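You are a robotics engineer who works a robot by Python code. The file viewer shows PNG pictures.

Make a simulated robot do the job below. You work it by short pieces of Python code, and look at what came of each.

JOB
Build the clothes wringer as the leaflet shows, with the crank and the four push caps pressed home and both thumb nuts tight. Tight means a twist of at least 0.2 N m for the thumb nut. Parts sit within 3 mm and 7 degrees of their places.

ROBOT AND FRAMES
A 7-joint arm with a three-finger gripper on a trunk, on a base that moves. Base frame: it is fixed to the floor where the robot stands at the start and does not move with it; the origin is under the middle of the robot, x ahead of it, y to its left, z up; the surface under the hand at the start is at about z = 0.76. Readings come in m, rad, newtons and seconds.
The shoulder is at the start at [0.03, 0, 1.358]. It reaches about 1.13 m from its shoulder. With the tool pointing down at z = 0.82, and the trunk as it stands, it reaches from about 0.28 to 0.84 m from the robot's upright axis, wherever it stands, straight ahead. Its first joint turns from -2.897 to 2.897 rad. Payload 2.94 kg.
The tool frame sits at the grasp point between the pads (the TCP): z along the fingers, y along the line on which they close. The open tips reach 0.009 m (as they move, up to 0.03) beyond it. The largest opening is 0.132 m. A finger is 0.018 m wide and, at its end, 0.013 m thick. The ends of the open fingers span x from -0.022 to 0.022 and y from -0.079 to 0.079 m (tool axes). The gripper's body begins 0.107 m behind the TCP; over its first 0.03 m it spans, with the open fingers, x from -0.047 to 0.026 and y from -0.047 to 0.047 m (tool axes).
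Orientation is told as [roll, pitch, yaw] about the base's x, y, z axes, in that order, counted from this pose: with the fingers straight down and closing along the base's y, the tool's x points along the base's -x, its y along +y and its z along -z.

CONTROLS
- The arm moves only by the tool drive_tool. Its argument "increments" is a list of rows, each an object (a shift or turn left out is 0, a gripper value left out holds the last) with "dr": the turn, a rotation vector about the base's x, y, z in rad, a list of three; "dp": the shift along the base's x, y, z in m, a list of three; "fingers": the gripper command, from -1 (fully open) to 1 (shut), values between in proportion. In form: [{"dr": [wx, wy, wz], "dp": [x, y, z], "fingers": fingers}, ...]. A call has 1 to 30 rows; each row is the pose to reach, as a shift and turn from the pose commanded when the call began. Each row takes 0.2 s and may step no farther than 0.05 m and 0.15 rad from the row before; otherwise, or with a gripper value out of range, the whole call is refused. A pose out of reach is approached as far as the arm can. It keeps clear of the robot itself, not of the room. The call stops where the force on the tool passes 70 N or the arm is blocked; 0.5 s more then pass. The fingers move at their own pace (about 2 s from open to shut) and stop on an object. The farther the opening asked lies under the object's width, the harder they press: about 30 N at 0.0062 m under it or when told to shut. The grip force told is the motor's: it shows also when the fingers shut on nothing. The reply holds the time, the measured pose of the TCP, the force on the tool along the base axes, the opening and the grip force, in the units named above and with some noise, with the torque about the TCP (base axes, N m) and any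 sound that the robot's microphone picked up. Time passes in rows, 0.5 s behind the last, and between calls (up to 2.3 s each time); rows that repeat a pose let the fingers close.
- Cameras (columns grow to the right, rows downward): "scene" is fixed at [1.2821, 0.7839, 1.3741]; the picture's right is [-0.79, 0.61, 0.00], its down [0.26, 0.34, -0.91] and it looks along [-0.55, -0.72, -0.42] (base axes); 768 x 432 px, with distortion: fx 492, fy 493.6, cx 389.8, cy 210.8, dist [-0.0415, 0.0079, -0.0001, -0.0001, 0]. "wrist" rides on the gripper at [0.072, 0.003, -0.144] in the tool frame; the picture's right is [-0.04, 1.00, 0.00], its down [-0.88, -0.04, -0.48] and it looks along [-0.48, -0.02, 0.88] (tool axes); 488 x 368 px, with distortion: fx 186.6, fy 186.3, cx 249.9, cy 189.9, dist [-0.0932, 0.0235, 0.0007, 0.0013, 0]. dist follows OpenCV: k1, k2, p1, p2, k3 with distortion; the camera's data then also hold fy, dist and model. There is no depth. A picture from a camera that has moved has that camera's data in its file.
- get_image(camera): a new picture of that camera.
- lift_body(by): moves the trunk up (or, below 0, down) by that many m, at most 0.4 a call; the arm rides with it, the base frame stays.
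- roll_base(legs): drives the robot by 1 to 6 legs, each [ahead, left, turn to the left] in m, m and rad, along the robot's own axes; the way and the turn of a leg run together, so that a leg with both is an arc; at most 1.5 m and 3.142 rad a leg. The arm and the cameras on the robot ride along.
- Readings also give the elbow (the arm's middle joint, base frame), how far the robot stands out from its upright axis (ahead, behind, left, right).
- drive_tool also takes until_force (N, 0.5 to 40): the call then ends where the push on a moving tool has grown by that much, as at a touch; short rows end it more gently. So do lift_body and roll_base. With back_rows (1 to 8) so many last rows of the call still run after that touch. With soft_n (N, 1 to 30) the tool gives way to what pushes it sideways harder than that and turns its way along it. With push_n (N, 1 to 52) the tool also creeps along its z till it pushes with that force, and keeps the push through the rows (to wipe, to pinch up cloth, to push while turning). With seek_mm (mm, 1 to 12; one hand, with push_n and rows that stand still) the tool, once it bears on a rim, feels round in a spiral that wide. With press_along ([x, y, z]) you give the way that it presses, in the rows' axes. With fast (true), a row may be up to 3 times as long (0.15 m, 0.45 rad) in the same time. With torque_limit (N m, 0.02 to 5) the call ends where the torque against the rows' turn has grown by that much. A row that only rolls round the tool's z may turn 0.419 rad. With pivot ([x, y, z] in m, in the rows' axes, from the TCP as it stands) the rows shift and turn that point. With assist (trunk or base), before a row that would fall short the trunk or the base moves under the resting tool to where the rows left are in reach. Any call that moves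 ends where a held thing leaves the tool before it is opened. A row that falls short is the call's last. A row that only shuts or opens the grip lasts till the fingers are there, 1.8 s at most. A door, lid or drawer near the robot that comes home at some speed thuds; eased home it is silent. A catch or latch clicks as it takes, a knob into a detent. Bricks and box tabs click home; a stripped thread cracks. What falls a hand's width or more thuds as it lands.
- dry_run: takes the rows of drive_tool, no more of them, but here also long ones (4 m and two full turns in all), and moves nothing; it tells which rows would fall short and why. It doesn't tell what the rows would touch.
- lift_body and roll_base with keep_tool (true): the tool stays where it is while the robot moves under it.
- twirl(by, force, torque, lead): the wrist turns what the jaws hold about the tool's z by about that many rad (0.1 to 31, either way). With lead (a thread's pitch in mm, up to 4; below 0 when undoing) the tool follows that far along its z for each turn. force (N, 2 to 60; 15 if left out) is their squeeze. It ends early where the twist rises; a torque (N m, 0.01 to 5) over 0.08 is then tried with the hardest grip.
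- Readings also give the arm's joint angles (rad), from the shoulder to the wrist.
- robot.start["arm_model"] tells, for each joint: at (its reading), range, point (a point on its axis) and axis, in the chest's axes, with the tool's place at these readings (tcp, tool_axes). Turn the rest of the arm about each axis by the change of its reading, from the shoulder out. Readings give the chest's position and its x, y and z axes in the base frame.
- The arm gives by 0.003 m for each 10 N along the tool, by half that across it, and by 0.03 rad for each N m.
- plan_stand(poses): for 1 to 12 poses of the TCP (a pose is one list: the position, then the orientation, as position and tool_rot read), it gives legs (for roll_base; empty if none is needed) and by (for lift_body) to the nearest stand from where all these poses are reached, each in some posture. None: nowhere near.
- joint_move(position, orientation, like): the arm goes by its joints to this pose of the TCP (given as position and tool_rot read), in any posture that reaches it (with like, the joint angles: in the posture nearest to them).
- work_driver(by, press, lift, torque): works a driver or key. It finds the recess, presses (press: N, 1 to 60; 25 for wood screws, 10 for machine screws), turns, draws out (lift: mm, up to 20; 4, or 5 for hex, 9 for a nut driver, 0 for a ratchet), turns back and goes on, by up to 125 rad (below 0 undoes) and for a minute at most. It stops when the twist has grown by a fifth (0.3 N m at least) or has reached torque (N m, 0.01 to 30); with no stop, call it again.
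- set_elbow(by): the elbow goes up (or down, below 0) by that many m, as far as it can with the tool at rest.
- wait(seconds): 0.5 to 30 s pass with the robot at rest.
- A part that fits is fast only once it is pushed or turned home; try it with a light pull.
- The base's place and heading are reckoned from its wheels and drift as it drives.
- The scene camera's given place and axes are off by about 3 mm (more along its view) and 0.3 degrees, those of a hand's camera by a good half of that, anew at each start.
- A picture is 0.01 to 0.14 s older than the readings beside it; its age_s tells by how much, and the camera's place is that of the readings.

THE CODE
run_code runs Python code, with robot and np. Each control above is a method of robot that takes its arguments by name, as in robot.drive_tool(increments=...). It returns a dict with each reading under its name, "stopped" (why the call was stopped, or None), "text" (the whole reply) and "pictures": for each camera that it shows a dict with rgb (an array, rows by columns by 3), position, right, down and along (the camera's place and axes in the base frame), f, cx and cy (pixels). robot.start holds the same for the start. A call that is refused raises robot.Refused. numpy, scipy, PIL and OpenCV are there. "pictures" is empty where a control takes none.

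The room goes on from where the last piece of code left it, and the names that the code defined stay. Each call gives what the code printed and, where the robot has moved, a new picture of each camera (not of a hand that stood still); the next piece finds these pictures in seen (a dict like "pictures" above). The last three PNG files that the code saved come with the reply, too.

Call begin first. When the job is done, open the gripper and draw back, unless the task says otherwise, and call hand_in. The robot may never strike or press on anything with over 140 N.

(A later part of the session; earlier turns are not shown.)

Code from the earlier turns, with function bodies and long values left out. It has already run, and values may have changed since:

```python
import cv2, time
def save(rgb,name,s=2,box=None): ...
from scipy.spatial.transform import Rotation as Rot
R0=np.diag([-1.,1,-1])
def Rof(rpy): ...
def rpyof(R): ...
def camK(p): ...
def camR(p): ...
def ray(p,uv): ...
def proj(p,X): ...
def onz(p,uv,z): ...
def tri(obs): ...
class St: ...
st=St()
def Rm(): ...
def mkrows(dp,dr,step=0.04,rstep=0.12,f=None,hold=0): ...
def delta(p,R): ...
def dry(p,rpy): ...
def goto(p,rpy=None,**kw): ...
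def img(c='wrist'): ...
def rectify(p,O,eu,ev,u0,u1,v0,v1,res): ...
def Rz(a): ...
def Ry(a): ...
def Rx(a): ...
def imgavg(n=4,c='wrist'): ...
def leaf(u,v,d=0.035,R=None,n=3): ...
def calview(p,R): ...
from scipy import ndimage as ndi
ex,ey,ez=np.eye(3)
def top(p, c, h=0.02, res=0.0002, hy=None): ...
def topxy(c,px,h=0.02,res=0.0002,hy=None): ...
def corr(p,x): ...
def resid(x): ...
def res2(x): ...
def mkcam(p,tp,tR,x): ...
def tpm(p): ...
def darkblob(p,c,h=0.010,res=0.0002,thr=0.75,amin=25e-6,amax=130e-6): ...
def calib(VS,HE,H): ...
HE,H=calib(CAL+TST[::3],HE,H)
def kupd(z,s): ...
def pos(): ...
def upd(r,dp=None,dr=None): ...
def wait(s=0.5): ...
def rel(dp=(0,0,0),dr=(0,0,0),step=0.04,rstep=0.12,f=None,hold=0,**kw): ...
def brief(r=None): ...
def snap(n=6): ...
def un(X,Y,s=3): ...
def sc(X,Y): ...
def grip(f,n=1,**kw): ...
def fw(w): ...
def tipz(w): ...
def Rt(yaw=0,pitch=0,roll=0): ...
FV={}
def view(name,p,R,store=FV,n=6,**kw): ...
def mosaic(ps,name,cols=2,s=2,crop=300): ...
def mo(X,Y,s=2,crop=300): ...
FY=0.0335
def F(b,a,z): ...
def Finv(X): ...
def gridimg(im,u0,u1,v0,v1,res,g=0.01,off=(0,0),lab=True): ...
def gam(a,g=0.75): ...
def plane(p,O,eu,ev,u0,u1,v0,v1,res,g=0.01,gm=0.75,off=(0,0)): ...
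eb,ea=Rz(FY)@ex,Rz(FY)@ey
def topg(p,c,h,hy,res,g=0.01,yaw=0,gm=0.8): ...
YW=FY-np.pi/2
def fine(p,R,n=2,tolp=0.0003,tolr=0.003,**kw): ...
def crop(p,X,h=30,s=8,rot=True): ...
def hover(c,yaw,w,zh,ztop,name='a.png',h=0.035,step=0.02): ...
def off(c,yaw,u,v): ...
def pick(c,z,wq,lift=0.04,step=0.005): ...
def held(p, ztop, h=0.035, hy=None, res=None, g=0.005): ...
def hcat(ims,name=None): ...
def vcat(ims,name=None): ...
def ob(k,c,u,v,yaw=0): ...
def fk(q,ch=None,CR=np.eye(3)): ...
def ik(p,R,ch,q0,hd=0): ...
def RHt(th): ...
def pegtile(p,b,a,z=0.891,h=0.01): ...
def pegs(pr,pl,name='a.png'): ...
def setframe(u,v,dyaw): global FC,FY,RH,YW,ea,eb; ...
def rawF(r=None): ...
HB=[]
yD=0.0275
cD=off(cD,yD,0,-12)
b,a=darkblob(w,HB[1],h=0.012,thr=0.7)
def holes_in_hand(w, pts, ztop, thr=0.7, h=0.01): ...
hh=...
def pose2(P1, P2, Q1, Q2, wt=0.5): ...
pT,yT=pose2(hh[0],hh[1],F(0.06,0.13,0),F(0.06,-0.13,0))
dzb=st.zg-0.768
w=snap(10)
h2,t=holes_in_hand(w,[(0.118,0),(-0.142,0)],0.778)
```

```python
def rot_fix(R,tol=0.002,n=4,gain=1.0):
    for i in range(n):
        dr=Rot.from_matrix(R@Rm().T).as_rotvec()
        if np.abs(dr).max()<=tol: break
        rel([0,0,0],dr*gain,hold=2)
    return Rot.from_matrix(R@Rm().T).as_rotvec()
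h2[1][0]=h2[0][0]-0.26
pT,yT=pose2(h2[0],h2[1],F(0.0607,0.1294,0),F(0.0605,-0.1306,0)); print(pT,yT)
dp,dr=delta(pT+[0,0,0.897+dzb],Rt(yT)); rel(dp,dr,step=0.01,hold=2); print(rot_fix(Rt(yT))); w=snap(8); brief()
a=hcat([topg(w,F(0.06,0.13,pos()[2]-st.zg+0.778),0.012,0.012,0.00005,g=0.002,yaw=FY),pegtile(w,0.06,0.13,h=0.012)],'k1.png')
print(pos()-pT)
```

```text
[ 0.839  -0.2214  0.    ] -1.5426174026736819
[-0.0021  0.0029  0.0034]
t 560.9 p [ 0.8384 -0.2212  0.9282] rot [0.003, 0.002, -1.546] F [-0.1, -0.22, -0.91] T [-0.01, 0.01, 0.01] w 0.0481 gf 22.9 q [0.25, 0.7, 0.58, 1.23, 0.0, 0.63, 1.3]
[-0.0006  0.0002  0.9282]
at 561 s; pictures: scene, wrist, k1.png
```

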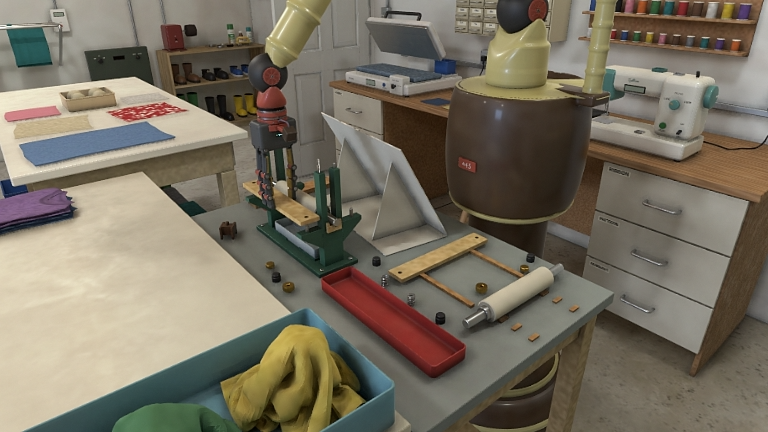

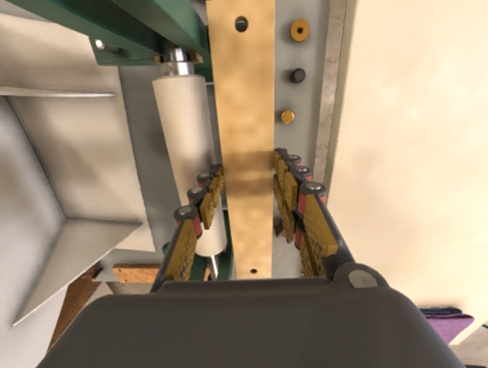

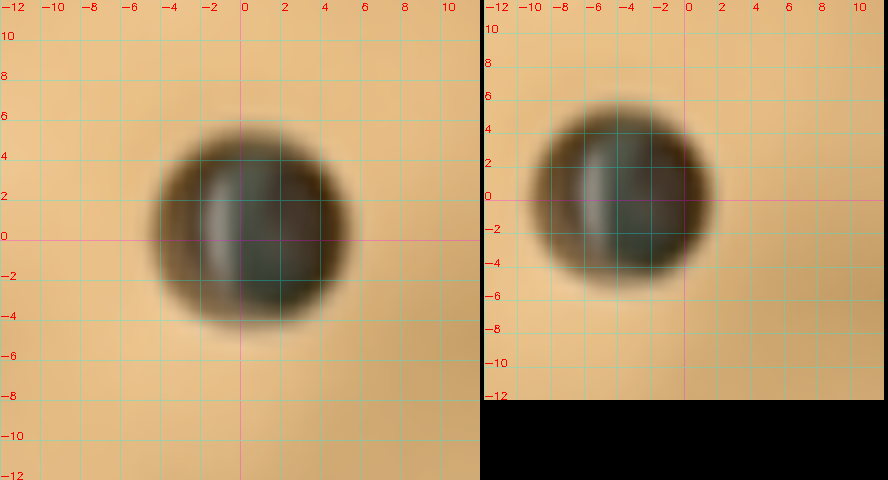

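```python
rel(0.0006*eb,hold=1)
rel([0,0,-0.028],step=0.001,until_force=4); brief(); print('underside',pos()[2]-dzb)
w=snap(8); s_=imgavg(8,'scene')
a=hcat([topg(w,F(0.06,0.13,pos()[2]-st.zg+0.778),0.012,0.012,0.00005,g=0.002,yaw=FY),crop(s_,F(0.06,0,0.88),60,6,False)],'k1.png')
```

```text
>> stopped in row 21: the force on the tool changed by as much as was asked; the commanded pose now lies on the row's line, as far along as the tool got
t 566.1 p [ 0.8383 -0.222   0.9114] rot [0.001, 0.002, -1.546] F [1.3, 0.4, -0.1] T [-0.01, 0.06, 0.01] w 0.0481 gf 23.5 q [0.24, 0.73, 0.58, 1.21, 0.0, 0.62, 1.3]
underside 0.8794784813603009
at 566 s; pictures: scene, wrist, k1.png
```

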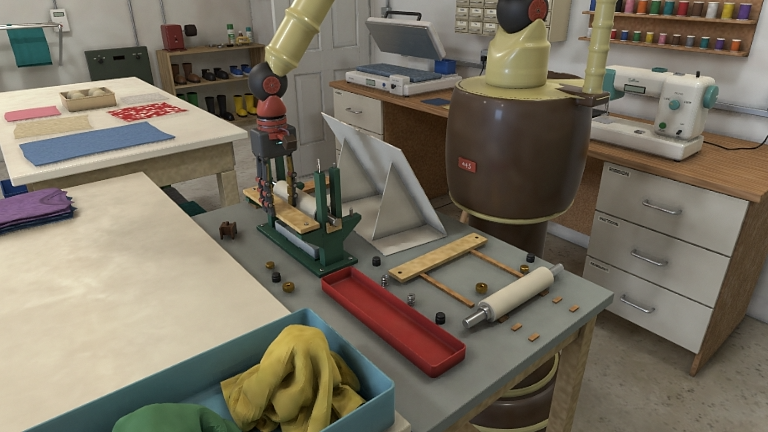

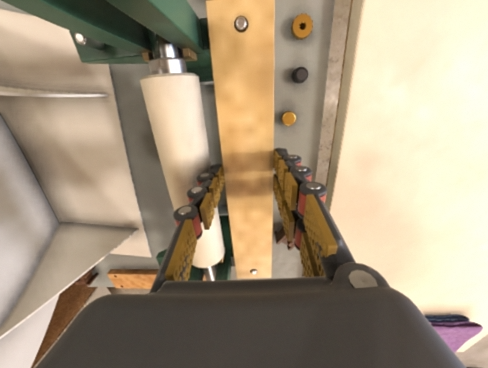

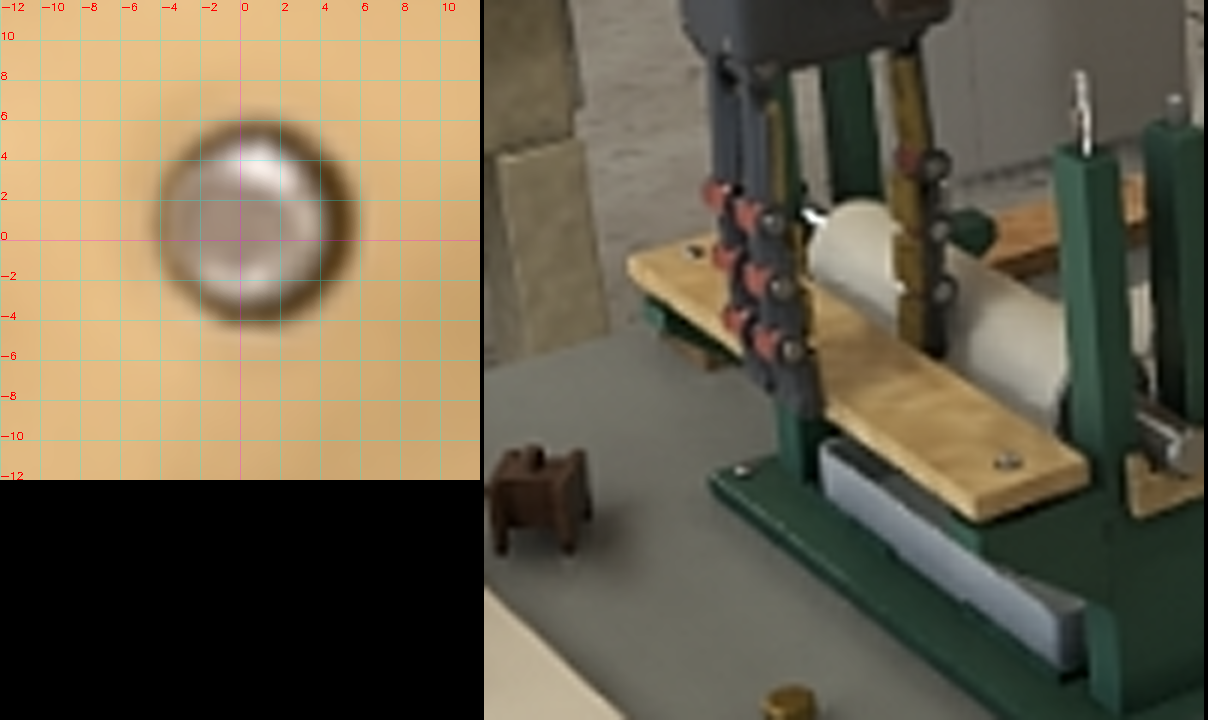

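```python
rel(0.0012*eb,f=fw(0.0515),hold=5); brief()
rel([0,0,0.02],step=0.003,hold=1); brief(); rel([0,0,0.06],step=0.02,hold=2)
w=snap(8); s_=imgavg(8,'scene')
a=hcat([crop(s_,F(0.06,0,0.88),60,6,False),topg(w,F(0.04,0,0.881),0.06,0.16,0.0003,yaw=FY)],'k1.png')
```

```text
t 567.4 p [ 0.8396 -0.2215  0.9114] rot [0.006, 0.008, -1.546] F [1.12, 0.54, -0.04] T [0.02, -0.03, -0.04] w 0.051 gf 0.0 q [0.25, 0.73, 0.58, 1.21, 0.02, 0.61, 1.28]
t 569.2 p [ 0.8393 -0.2213  0.9313] rot [0.006, 0.008, -1.546] F [0.1, 0.6, 0.2] T [0.0, 0.01, 0.01] w 0.051 gf 0.1 q [0.25, 0.7, 0.57, 1.23, 0.02, 0.63, 1.29]
at 570 s; pictures: scene, wrist, k1.png
```

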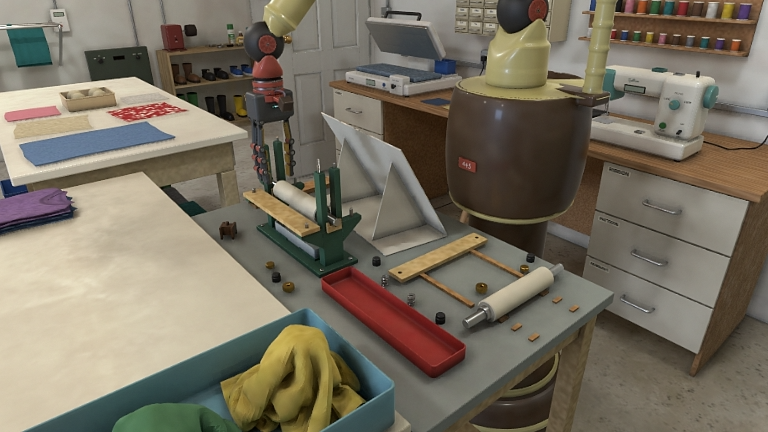

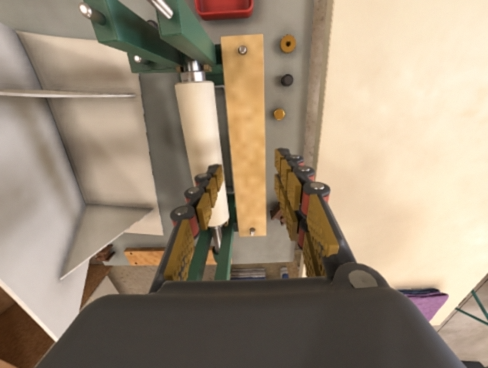

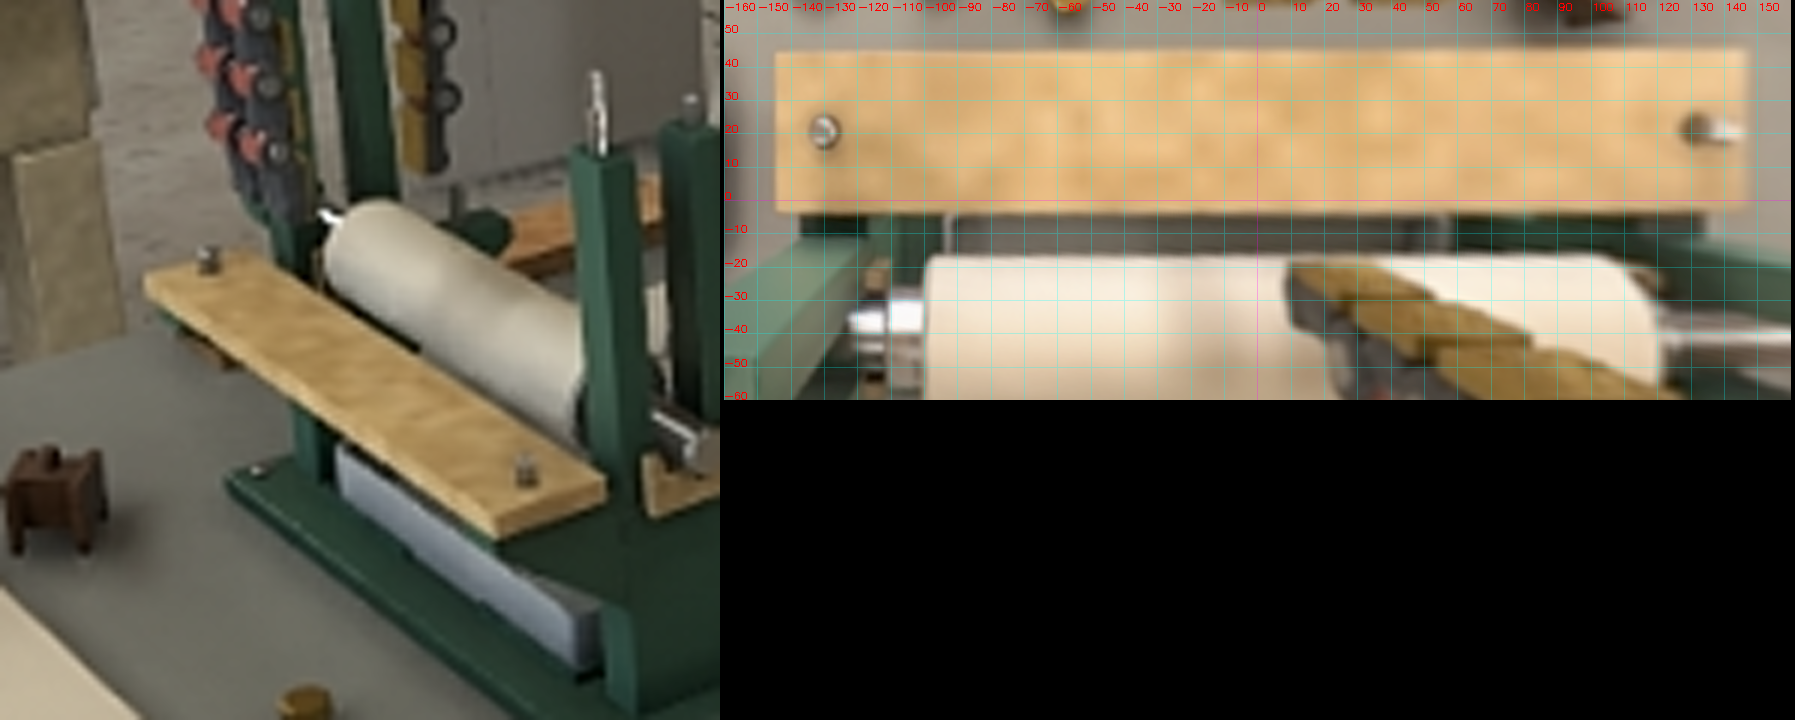

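```python
rel([0,0,0.12],step=0.03); goto([0.72,0.06,1.11],Rt(FY),f=fw(0.058)); goto([0.56,0.06,1.08],Rt(FY))
cD=(HB[0]+HB[2])/2; yD=0.028; cD=off(cD,yD,0,-12)
goto(cD+[0,0.01,0.92],Rt(yD),step=0.025); goto(cD+[0,0,0.83],Rt(yD),step=0.02); fine(cD+[0,0,0.83],Rt(yD)); w=snap(); brief()
b,a=darkblob(w,HB[0],h=0.012,thr=0.7); print(b[0]-HB[0]); b2,a=darkblob(w,HB[2],h=0.012,thr=0.7); print(None if b2 is None else b2[0]-HB[2])
if np.linalg.norm(b[0]-HB[0])<0.002:
    w=pick(cD,0.7998,0.042,lift=0.03)
    if w is not None:
        hh,t=holes_in_hand(w,[(0.118,0),(-0.142,0)],0.778)
```

```text
t 583.3 p [0.546  0.0356 0.83  ] rot [-0.001, 0.002, 0.026] F [-0.01, -0.03, -0.02] T [0.01, 0.03, 0.0] w 0.0582 gf 0.1 q [-0.28, 0.38, 1.04, 1.72, 0.03, 0.0, 0.23]
[0.0003 0.0002 0.    ]
[ 0.001  -0.0006  0.    ]
t 585.1 p [0.5457 0.0362 0.7994] rot [-0.001, 0.002, 0.026] F [0.9, 0.5, -0.8] T [-0.03, 0.02, -0.01] w 0.0582 gf 0.0 q [-0.28, 0.44, 1.09, 1.64, 0.02, -0.02, 0.24]
t 586.9 p [0.5457 0.0361 0.7994] rot [-0.001, 0.004, 0.026] F [-0.18, -0.12, 0.84] T [-0.03, -0.12, 0.0] w 0.0474 gf 26.2 q [-0.28, 0.44, 1.08, 1.64, 0.02, -0.01, 0.24]
t 588.2 p [0.5456 0.0363 0.8292] rot [-0.002, 0.006, 0.025] F [-0.27, -0.25, -0.59] T [0.0, 0.0, 0.03] w 0.0474 gf 25.7 q [-0.28, 0.4, 1.05, 1.7, 0.01, 0.0, 0.25]
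[0.1172 0.0003 0.0214] 0.009478385003602307
[-0.1432 -0.      0.0214] 0.008853283366858684
at 588 s; pictures: scene, wrist
```

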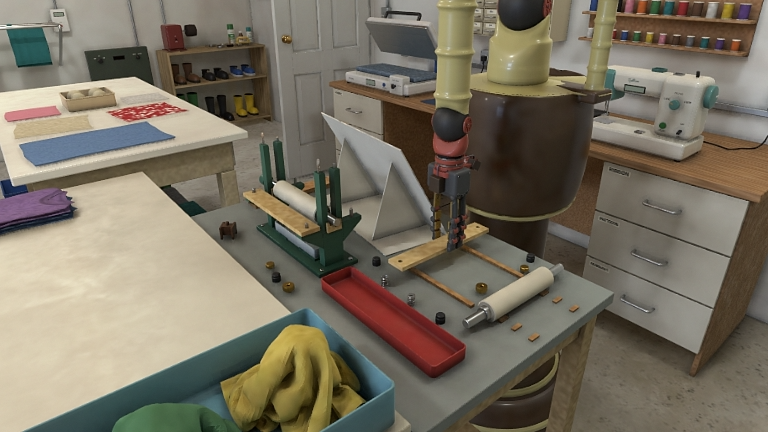

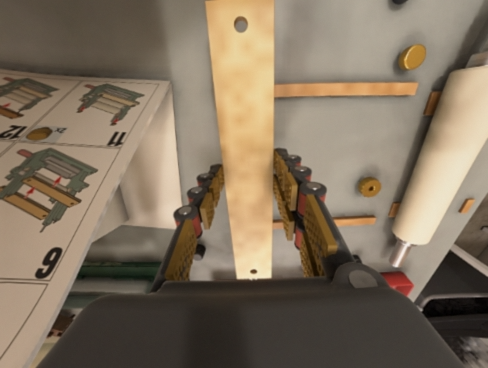

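```python
hh[1][0]=hh[0][0]-0.26
pT,yT=pose2(hh[0],hh[1],F(-0.06,-0.13,0),F(-0.06,0.13,0)); print(pT,yT)
dzb=st.zg-0.768
goto([0.58,0.08,0.92],step=0.025); goto([0.64,0.10,1.11],step=0.03); goto([0.70,-0.02,1.11],Rt(yT),step=0.03); goto(pT-0.036*eb+[0,0,1.11],Rt(yT),step=0.03)
goto(pT-0.036*eb+[0,0,0.96],Rt(yT),step=0.02,until_force=5); fine(pT-0.036*eb+[0,0,0.897+dzb],Rt(yT),step=0.01); w=snap(10); brief()
h2,t=holes_in_hand(w,[(0.118,0),(-0.142,0)],0.778)
a=hcat([pegtile(w,-0.06,0.13,h=0.015),pegtile(w,-0.06,-0.13,h=0.015)],'k1.png')
```

```text
[ 0.7196 -0.2489  0.    ] 1.597461631142579
t 606.7 p [ 0.6842 -0.2501  0.9284] rot [0.004, -0.001, 1.603] F [-0.03, -0.27, -0.87] T [0.0, 0.02, 0.0] w 0.0474 gf 26.5 q [0.37, 0.4, 0.79, 1.54, 0.0, 0.41, -1.97]
[ 0.1197 -0.0001  0.0214] 0.00647024854475407
[-0.1432 -0.0003  0.0214] 0.009172549760895253
at 607 s; pictures: scene, wrist, k1.png
```

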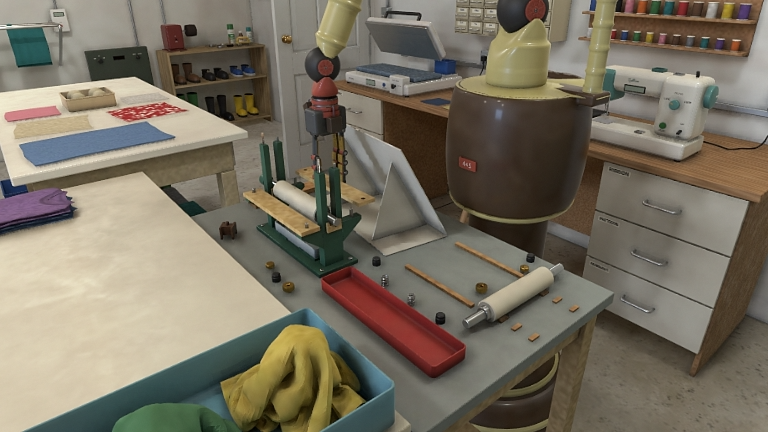

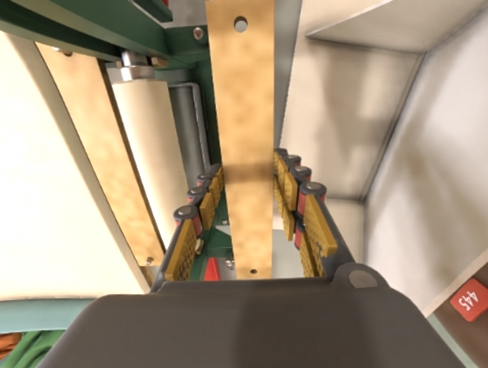

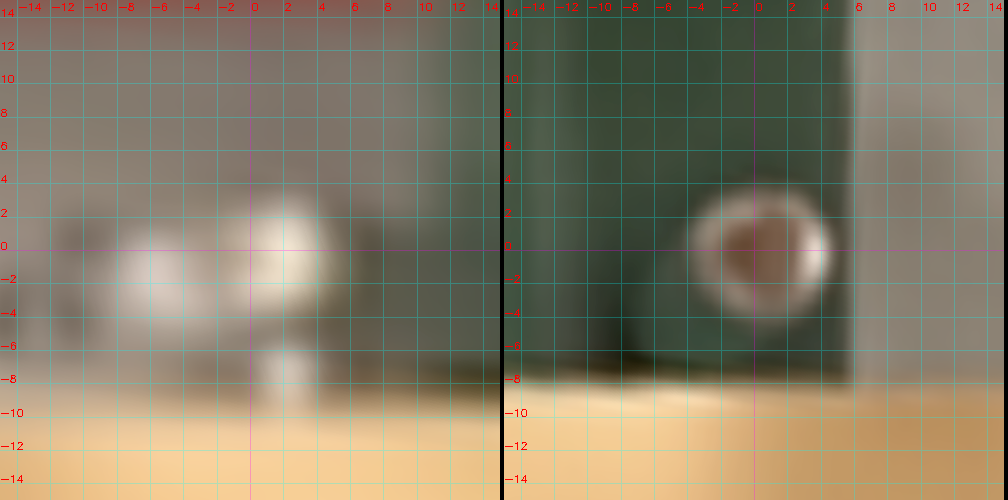

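```python
h2=[hh[0]+[0,-0.0001,0],hh[1]+[0,-0.0001,0]]
pT,yT=pose2(h2[0],h2[1],F(-0.0602,-0.1305,0),F(-0.0603,0.1295,0)); print(pT,yT)
dp,dr=delta(pT+[0,0,0.897+dzb],Rt(yT)); rel(dp,dr,step=0.01,hold=2); print(rot_fix(Rt(yT),n=3)); w=snap(8); brief(); print(pos()-pT)
e=pT-pos(); e[2]=0; rel(e*0.6,hold=1)
rel([0,0,-0.028],step=0.001,until_force=4); brief(); print('underside',pos()[2]-dzb)
w=snap(8); s_=imgavg(8,'scene')
a=hcat([topg(w,F(-0.06,-0.13,pos()[2]-st.zg+0.778),0.012,0.012,0.00005,g=0.002,yaw=FY),topg(w,F(-0.06,0.13,pos()[2]-st.zg+0.778),0.012,0.012,0.00005,g=0.002,yaw=FY),crop(s_,F(-0.06,0,0.88),60,6,False)],'k1.png')
```

```text
[ 0.7193 -0.2494  0.    ] 1.5978462465082286
[ 0.002   0.0001 -0.0012]
t 610.1 p [ 0.7202 -0.25    0.929 ] rot [0.0, 0.002, 1.599] F [0.1, -0.16, -0.59] T [-0.01, 0.01, 0.0] w 0.0474 gf 26.0 q [0.35, 0.46, 0.76, 1.46, -0.0, 0.46, -1.94]
[ 0.0009 -0.0006  0.929 ]
  >> stopped in row 24: the force on the tool changed by as much as was asked; the commanded pose now lies on the row's line, as far along as the tool got
t 615.9 p [ 0.7198 -0.2494  0.9079] rot [0.0, 0.001, 1.598] F [0.3, -0.9, -0.1] T [-0.05, -0.05, -0.14] w 0.0474 gf 25.9 q [0.35, 0.5, 0.77, 1.44, -0.0, 0.43, -1.94]
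underside 0.8765269402456739
at 616 s; pictures: scene, wrist, k1.png
```

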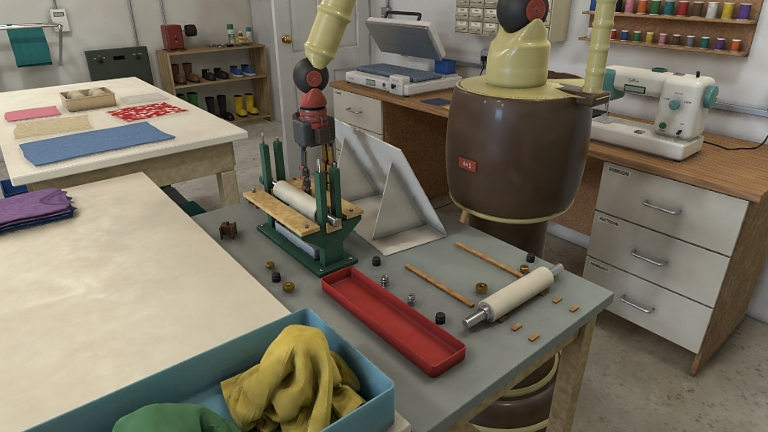

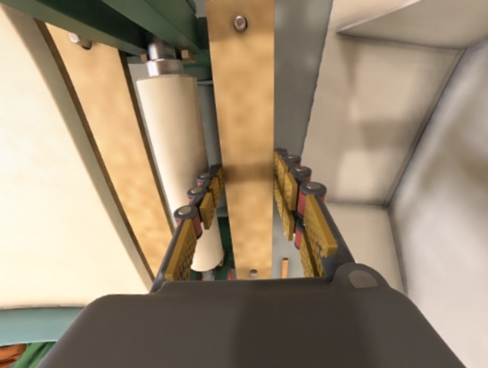

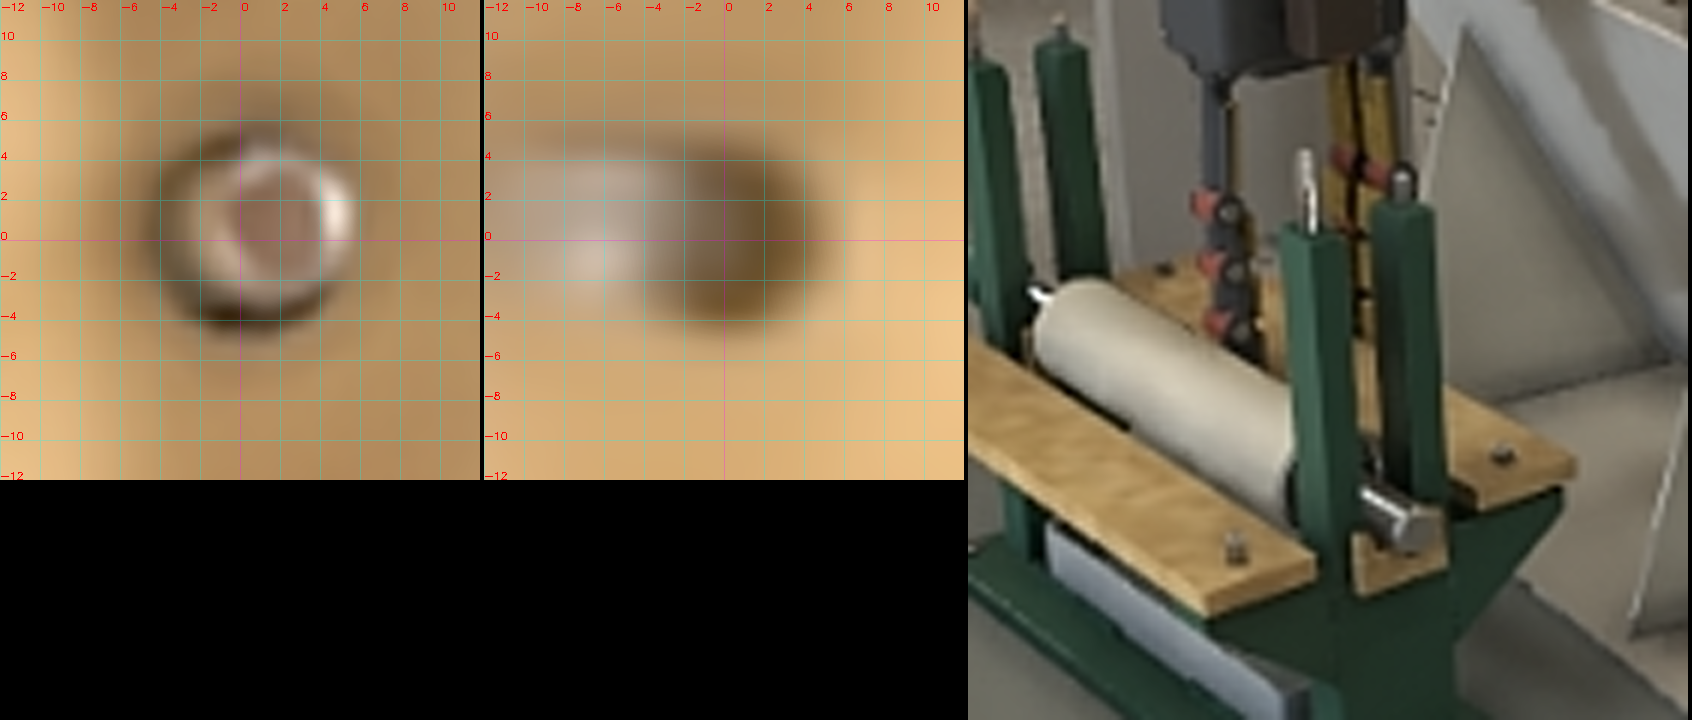

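```python
rel(-0.0012*eb,f=fw(0.051),hold=5); brief()
rel([0,0,0.02],step=0.003,hold=1); rel([0,0,0.16],step=0.025,hold=1)
goto([0.72,0.0,1.09],Rt(FY),f=fw(0.034))
w=hover([0.690,-0.043],YW,0.034,0.90,0.778,name='k0.png') if False else None
goto([0.70,0.03,0.95],Rt(YW)); view('q0',[0.69,-0.02,0.88],Rt(YW),step=0.02)
s_=imgavg(8,'scene')
a=hcat([crop(s_,F(0,0.03,0.88),60,5,False),topg(FV['q0'],[0.69,-0.043,0.778],0.025,0.025,0.0001,g=0.005,yaw=YW),plane(FV['L3'],[0.688,-0.042,0],ex,ez,-0.025,0.025,0.75,0.80,0.0001,g=0.005)],'k1.png')
```

```text
t 617.2 p [ 0.7183 -0.2493  0.9079] rot [0.002, 0.001, 1.598] F [-0.17, -0.04, -0.24] T [-0.03, 0.02, 0.01] w 0.0512 gf 0.0 q [0.35, 0.5, 0.77, 1.44, -0.0, 0.43, -1.94]
t 629.9 p [ 0.6899 -0.0196  0.8812] rot [0.001, 0.0, -1.539] F [-0.01, -0.24, 0.06] T [-0.01, 0.01, 0.01] w 0.0341 gf 0.0 q [-0.09, 0.45, 0.85, 1.55, 0.01, 0.29, 1.62]
at 630 s; pictures: scene, wrist, k1.png
```

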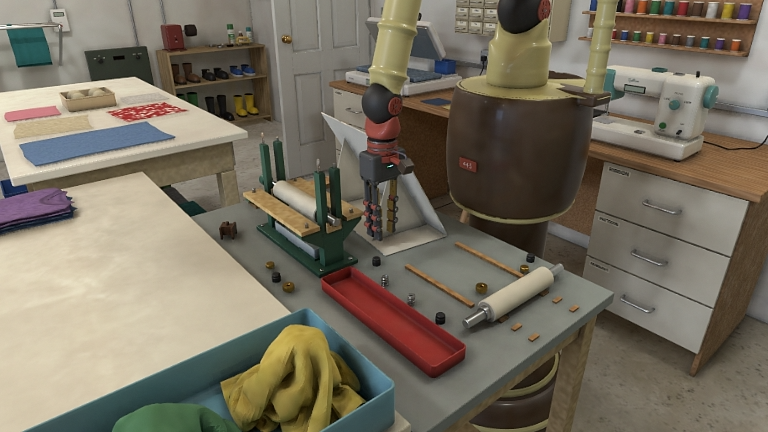

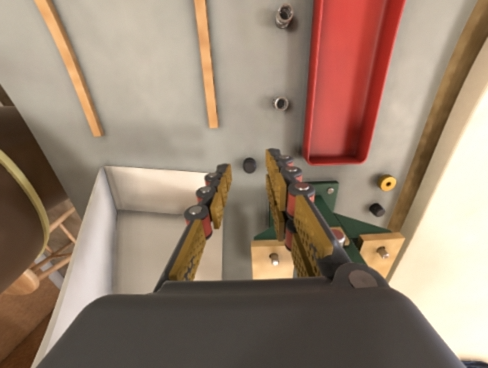

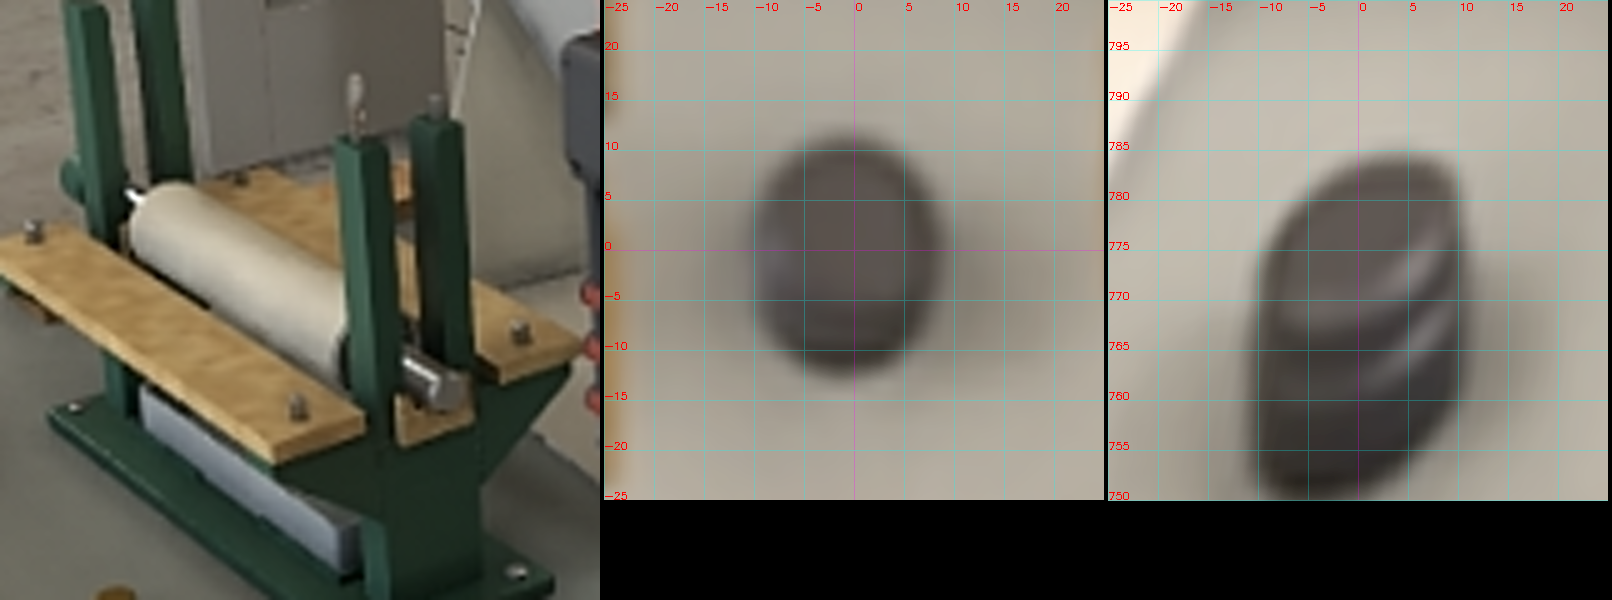

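```python
def silh(p,c,prof,n=48,ax=None):
    th=np.linspace(0,2*np.pi,n,endpoint=False); A=np.eye(3) if ax is None else ax
    X=np.concatenate([np.c_[r*np.cos(th),r*np.sin(th),np.full(n,z)] for r,z in prof])@A.T+c
    uv=proj(p,X); idx=cv2.convexHull(uv.astype(np.float32),returnPoints=False)[:,0]; P_=uv[idx]
    P_=np.vstack([P_,P_[:1]]); s=np.r_[0,np.cumsum(np.linalg.norm(np.diff(P_,axis=0),axis=1))]
    t=np.linspace(0,s[-1],60,endpoint=False); Q=np.c_[np.interp(t,s,P_[:,0]),np.interp(t,s,P_[:,1])]
    T=np.roll(Q,-1,0)-np.roll(Q,1,0); N=np.c_[T[:,1],-T[:,0]]/np.linalg.norm(T,axis=1)[:,None]
    if ((Q-Q.mean(0))*N).sum()<0: N=-N
    return Q,N
def samp(im,Q): return np.stack([ndi.map_coordinates(im[...,k],[Q[:,1],Q[:,0]],order=1,mode='nearest') for k in range(3)],1)
def fitrev(p,c,prof,search=0.004,sign=0,ax=None):
    im=np.sqrt(p['rgb'].astype(float)); c=np.array(c,float); A=np.eye(3) if ax is None else ax
    for rng,stp in [(search,0.0005),(0.0006,0.0001)]:
        Q,N=silh(p,c,prof,ax=ax); u0=proj(p,c)[0]; J=np.array([proj(p,c+A[:,k]*1e-3)[0]-u0 for k in (0,1)])*1e3
        best=(-1e9,None)
        for dx in np.arange(-rng,rng+1e-9,stp):
            for dy in np.arange(-rng,rng+1e-9,stp):
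                q=Q+np.array([dx,dy])@J; d=samp(im,q+0.7*N)-samp(im,q-0.7*N)
                sc_=np.sqrt(np.linalg.norm(d,axis=1)).mean() if sign==0 else np.tanh(sign*d.mean(1)/2).mean()
                if sc_>best[0]: best=(sc_,(dx,dy))
        c=c+A[:,:2]@np.array(best[1])
    return c,best[0]
def showrev(p,c,prof,h=18,s=10,ax=None):
    Q,N=silh(p,c,prof,ax=ax); u,v=Q.mean(0).round().astype(int)
    a=np.pad(p['rgb'],((h,h),(h,h),(0,0)))[v:v+2*h,u:u+2*h]; a=gam(cv2.resize(np.ascontiguousarray(a),(2*h*s,2*h*s),interpolation=cv2.INTER_CUBIC),0.8)
    for q in Q[::2]: cv2.circle(a,tuple(((q-[u-h,v-h]+0.5)*s-0.5).round().astype(int).tolist()),1,(0,255,255),-1)
    return np.ascontiguousarray(np.rot90(a,2))
CAP=[(0.010,0),(0.010,0.012),(0.009,0.0165),(0.0075,0.018)]
ZT=0.7604
def fetch(c,yaw,prof,wopen,wq,ztip,zh=0.835,sign=0,lift=0.04,search=0.005):
    c=np.array([c[0],c[1],ZT]); grip(fw(wopen),2)
    goto([c[0],c[1],zh],Rt(yaw),step=0.012,until_force=5)
    if st.r['stopped']: brief(); return None,[]
    fine([c[0],c[1],zh],Rt(yaw),n=1); w=snap(8)
    c1,sc_=fitrev(w,c,prof,search,sign); t=[showrev(w,c1,prof)]; print('seen at',c1,'shift',((c1-c)*1000).round(1),round(sc_,2))
    if np.abs(c1-c).max()>search-0.0005: return None,t
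    w=pick(c1-Rz(yaw)@ey*0.0005,ztip+tipz(wq+0.005),wq,lift=lift)
    if w is None: return None,t
    A=w['tR']@R0; X=w['tp']+w['tR']@np.array([0,0.0005,st.zg-ZT]); c2,sc_=fitrev(w,X,prof,0.002,sign,ax=A); t.append(showrev(w,c2,prof,ax=A))
    st.inhand=w['tR'].T@(c2-w['tp']); print('in hand',(st.inhand*1000).round(2),round(sc_,2))
    return w,t
w,t=fetch([0.6909,-0.0457],YW,CAP,0.030,0.011,0.7635,sign=1); a=hcat(t,'k1.png')
```

```text
seen at [ 0.691  -0.0454  0.7604] shift [0.1 0.3 0. ] 0.83
t 637.1 p [ 0.6908 -0.0457  0.791 ] rot [0.004, -0.001, -1.541] F [-0.5, 0.7, 0.3] T [-0.02, -0.02, 0.01] w 0.0301 gf 0.0 q [-0.04, 0.65, 0.88, 1.41, -0.0, 0.2, 1.58]
t 638.7 p [ 0.6911 -0.046   0.791 ] rot [0.001, -0.003, -1.54] F [-0.16, -0.2, 0.71] T [0.01, 0.04, 0.03] w 0.0187 gf 30.5 q [-0.04, 0.65, 0.88, 1.41, -0.01, 0.2, 1.59]
t 640.1 p [ 0.6913 -0.0457  0.8312] rot [0.003, -0.003, -1.542] F [-0.21, 0.04, 0.4] T [-0.01, -0.02, 0.01] w 0.0187 gf 30.1 q [-0.04, 0.56, 0.87, 1.48, -0.01, 0.24, 1.59]
in hand [-0.6   0.8  30.56] 0.73
at 640 s; pictures: scene, wrist, k1.png
```

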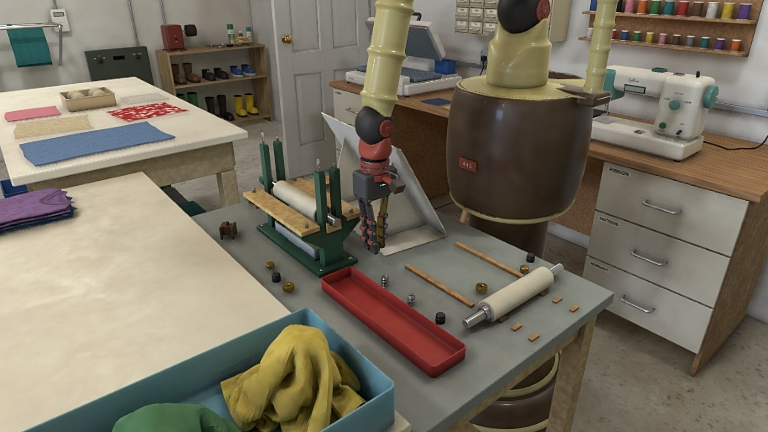

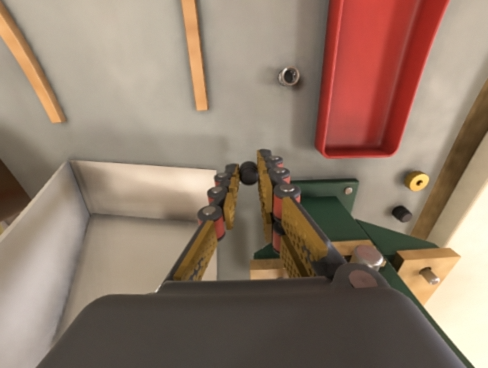

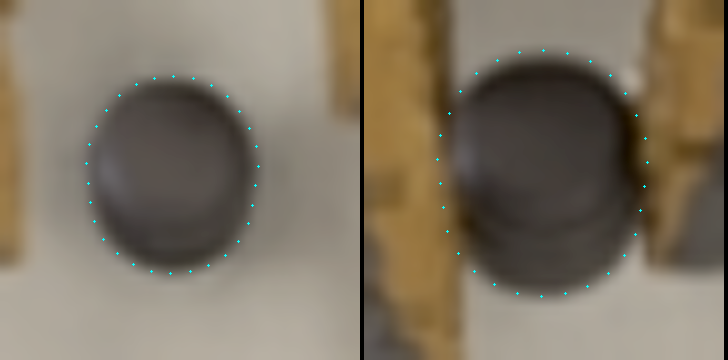

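```python
CAP=[(0.0098,0),(0.0098,0.011),(0.009,0.015),(0.007,0.017)]
PEG=[(0.0047,0),(0.004,0.009),(0.003,0.010)]
def over(Q,yaw,z,ih):
    o=Rt(yaw)@np.array([ih[0],ih[1],0]); return np.array([Q[0]-o[0],Q[1]-o[1],z])
def look_peg(b,a,yaw,ih):
    Q=F(b,a,0.881); dz=st.zg-ZT
    goto(over(Q,yaw,1.0,ih),Rt(yaw),step=0.02,until_force=5) if pos()[2]>1.02 else None
    goto(over(Q,yaw,0.933+dz,ih),Rt(yaw),step=0.015); fine(over(Q,yaw,0.933+dz,ih),Rt(yaw),n=1); w=snap(10)
    c,sc_=fitrev(w,Q,PEG,0.0025,0); print('peg',(Finv(c)*1000).round(1),round(sc_,2)); brief()
    return w,c,[showrev(w,c,PEG,h=12,s=15),topg(w,F(b,a,0.891),0.012,0.012,0.000067,g=0.002,yaw=FY)]
ih=np.array([-0.0002,0.0007])
goto([0.70,-0.02,0.93],step=0.025); goto([0.715,-0.02,1.0],Rt(YW+0.5),step=0.025); goto([0.715,-0.04,1.0],Rt(FY))
w,c,t=look_peg(-0.06,0.13,FY,ih); a=hcat(t,'k1.png')
```

```text
peg [-60.3 129.5 881. ] 1.67
t 647.7 p [ 0.7152 -0.107   0.9637] rot [-0.001, 0.0, 0.024] F [-0.41, -0.11, 0.23] T [0.01, 0.02, 0.0] w 0.0187 gf 30.0 q [0.08, 0.34, 0.76, 1.59, -0.01, 0.45, -0.1]
at 648 s; pictures: scene, wrist, k1.png
```

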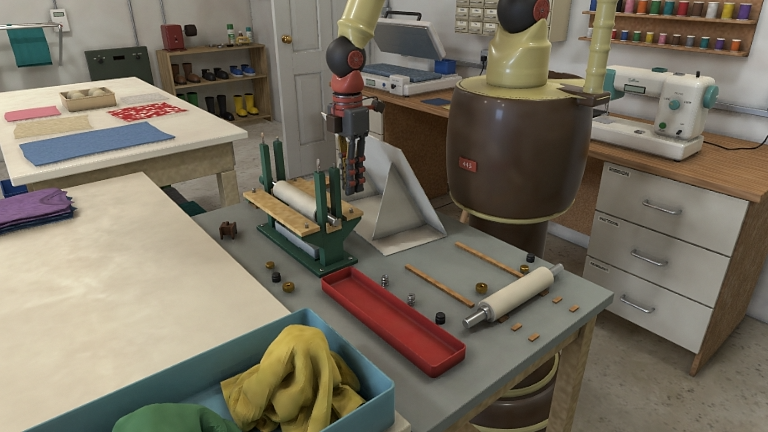

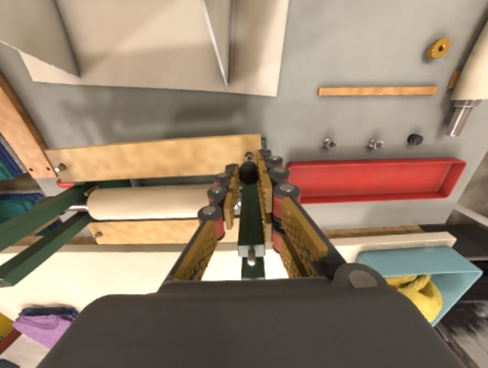

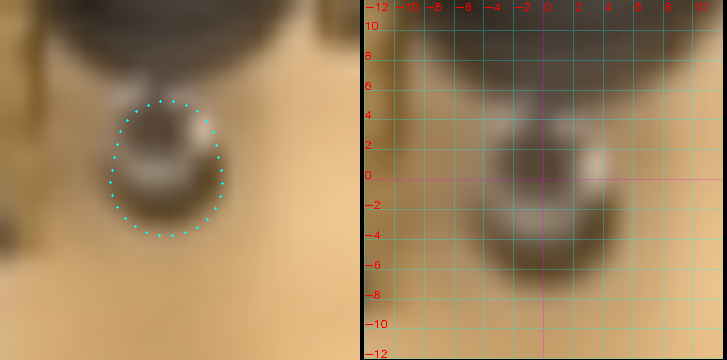

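```python
def press(zhome,fmax=14,stepn=0.0015,n=12):
    snapd=False
    for i in range(n):
        r=rel([0,0,-stepn],step=0.001,hold=3); f_=rawF(); print(round((r['position'][2]-zhome)*1000,1),f_.round(1),r['gripper_width'],r.get('heard',''))
        if 'heard' in r['text']: snapd=True
        if r['stopped'] or f_[2]>fmax or np.abs(f_[:2]).max()>10: break
    return snapd
dz=st.zg-ZT
p_=over(F(-0.0597,0.1299,0),FY,0.926,ih); goto(p_,None,step=0.008,hold=1)
rel([0,0,-0.018],step=0.001,until_force=4); brief(); print('above home',pos()[2]-dz-0.881)
if pos()[2]-dz-0.881<0.0075: press(0.881+dz)
w=snap(8); s_=imgavg(8,'scene'); a=hcat([crop(w,F(-0.06,0.13,0.89),22,9),crop(s_,F(-0.06,0.13,0.89),22,9,False)],'k1.png')
```

```text
>> stopped in row 15: the force on the tool changed by as much as was asked; the commanded pose now lies on the row's line, as far along as the tool got
t 653.3 p [ 0.7167 -0.1069  0.9139] rot [-0.001, 0.0, 0.024] F [-0.3, 0.6, 1.9] T [0.02, -0.01, 0.01] w 0.0187 gf 29.5 q [0.08, 0.44, 0.79, 1.53, -0.01, 0.38, -0.1]
above home 0.00233573428401479
2.3 [-0.  -0.6  4.2] 0.0187 
  >> heard: snap
2.3 [-1.6 -1.   9.1] 0.0187 snap
2.3 [-2.6 -0.9 12.1] 0.0187 
2.2 [-3.7 -1.1 17.5] 0.0187
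at 658 s; pictures: scene, wrist, k1.png
```

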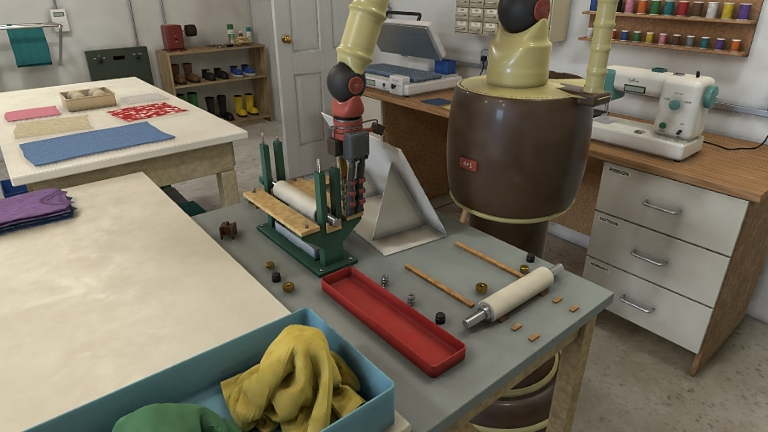

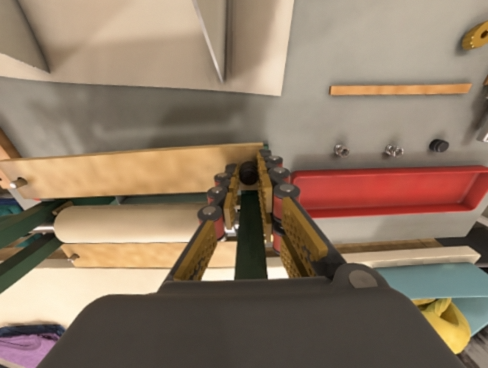

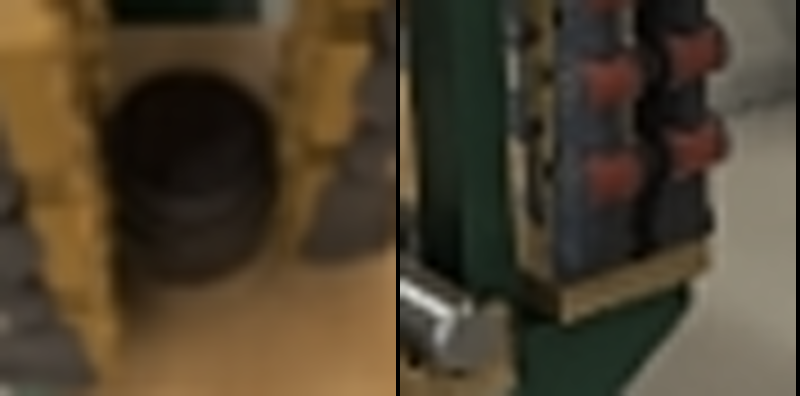

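```python
def pulltest(fz=4,n=10):
    z0=st.r['position'][2]
    for i in range(n):
        r=rel([0,0,0.0015],hold=3); f_=rawF()
        if f_[2]<-fz: break
    print('pull',f_.round(1),'rose',round((r['position'][2]-z0)*1000,1)); rel([0,0,-0.001],hold=1); return f_[2]<-fz
ok=pulltest(); grip(fw(0.028),3); rel([0,0,0.07],step=0.015,hold=1); w=snap(6); t0=[crop(w,F(-0.06,0.13,0.89),20,9)]
if ok:
    goto([0.715,0.0,1.02],step=0.03); goto([0.72,0.21,0.92],Rt(FY),step=0.03)
    w,t=fetch([0.721,0.211],FY,CAP,0.030,0.011,0.7635,sign=1); a=hcat(t0+t,'k1.png')
```

```text
>> heard: pop
pull [-0.1  0.   0.1] rose 8.2
at 671 s; pictures: scene, wrist
```

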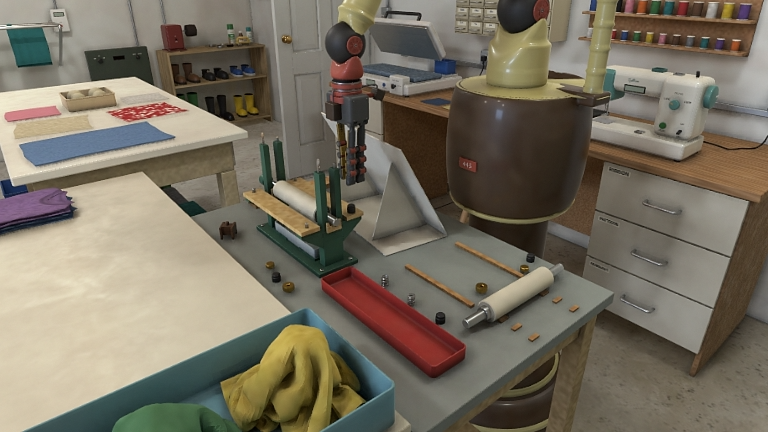

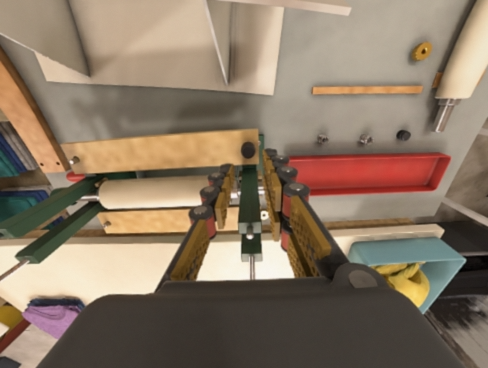

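```python
w=snap(8); c,sc_=fitrev(w,F(-0.06,0.13,0.883),CAP,0.003,1); print((Finv(c)*1000).round(1),sc_); t0=[showrev(w,c,CAP),crop(imgavg(8,'scene'),F(-0.06,0.13,0.89),20,9,False)]
a=hcat(t0,'k1.png')
goto(over(F(-0.0598,0.1299,0),FY,0.95,ih),None,step=0.01,hold=1); goto(over(F(-0.0598,0.1299,0),FY,0.9165,ih),None,step=0.004,until_force=4,hold=1); brief()
if not st.r['stopped']:
    grip(fw(0.012),4); brief(); sn=press(0.914,fmax=13,n=8); print(sn)
```

```text
[-59.7 128.9 883. ] 0.8337026866520173
t 674.5 p [ 0.7159 -0.107   0.9168] rot [0.001, -0.005, 0.027] F [0.5, -0.5, -0.3] T [-0.01, 0.03, 0.0] w 0.0283 gf 0.1 q [0.09, 0.42, 0.79, 1.54, 0.0, 0.38, -0.11]
t 676.1 p [ 0.7161 -0.1068  0.9167] rot [-0.004, 0.001, 0.025] F [-0.34, 0.5, 0.99] T [0.0, 0.04, 0.02] w 0.0185 gf 30.0 q [0.09, 0.42, 0.79, 1.54, 0.0, 0.38, -0.11]
2.3 [-1.4  1.1  4.6] 0.0185 
  >> heard: snap
2.2 [-3.   1.3 10. ] 0.0185 snap
2.2 [-3.8  0.7 12.9] 0.0185 
2.1 [-5.   0.8 17.5] 0.0185 
True
at 681 s; pictures: scene, wrist, k1.png
```

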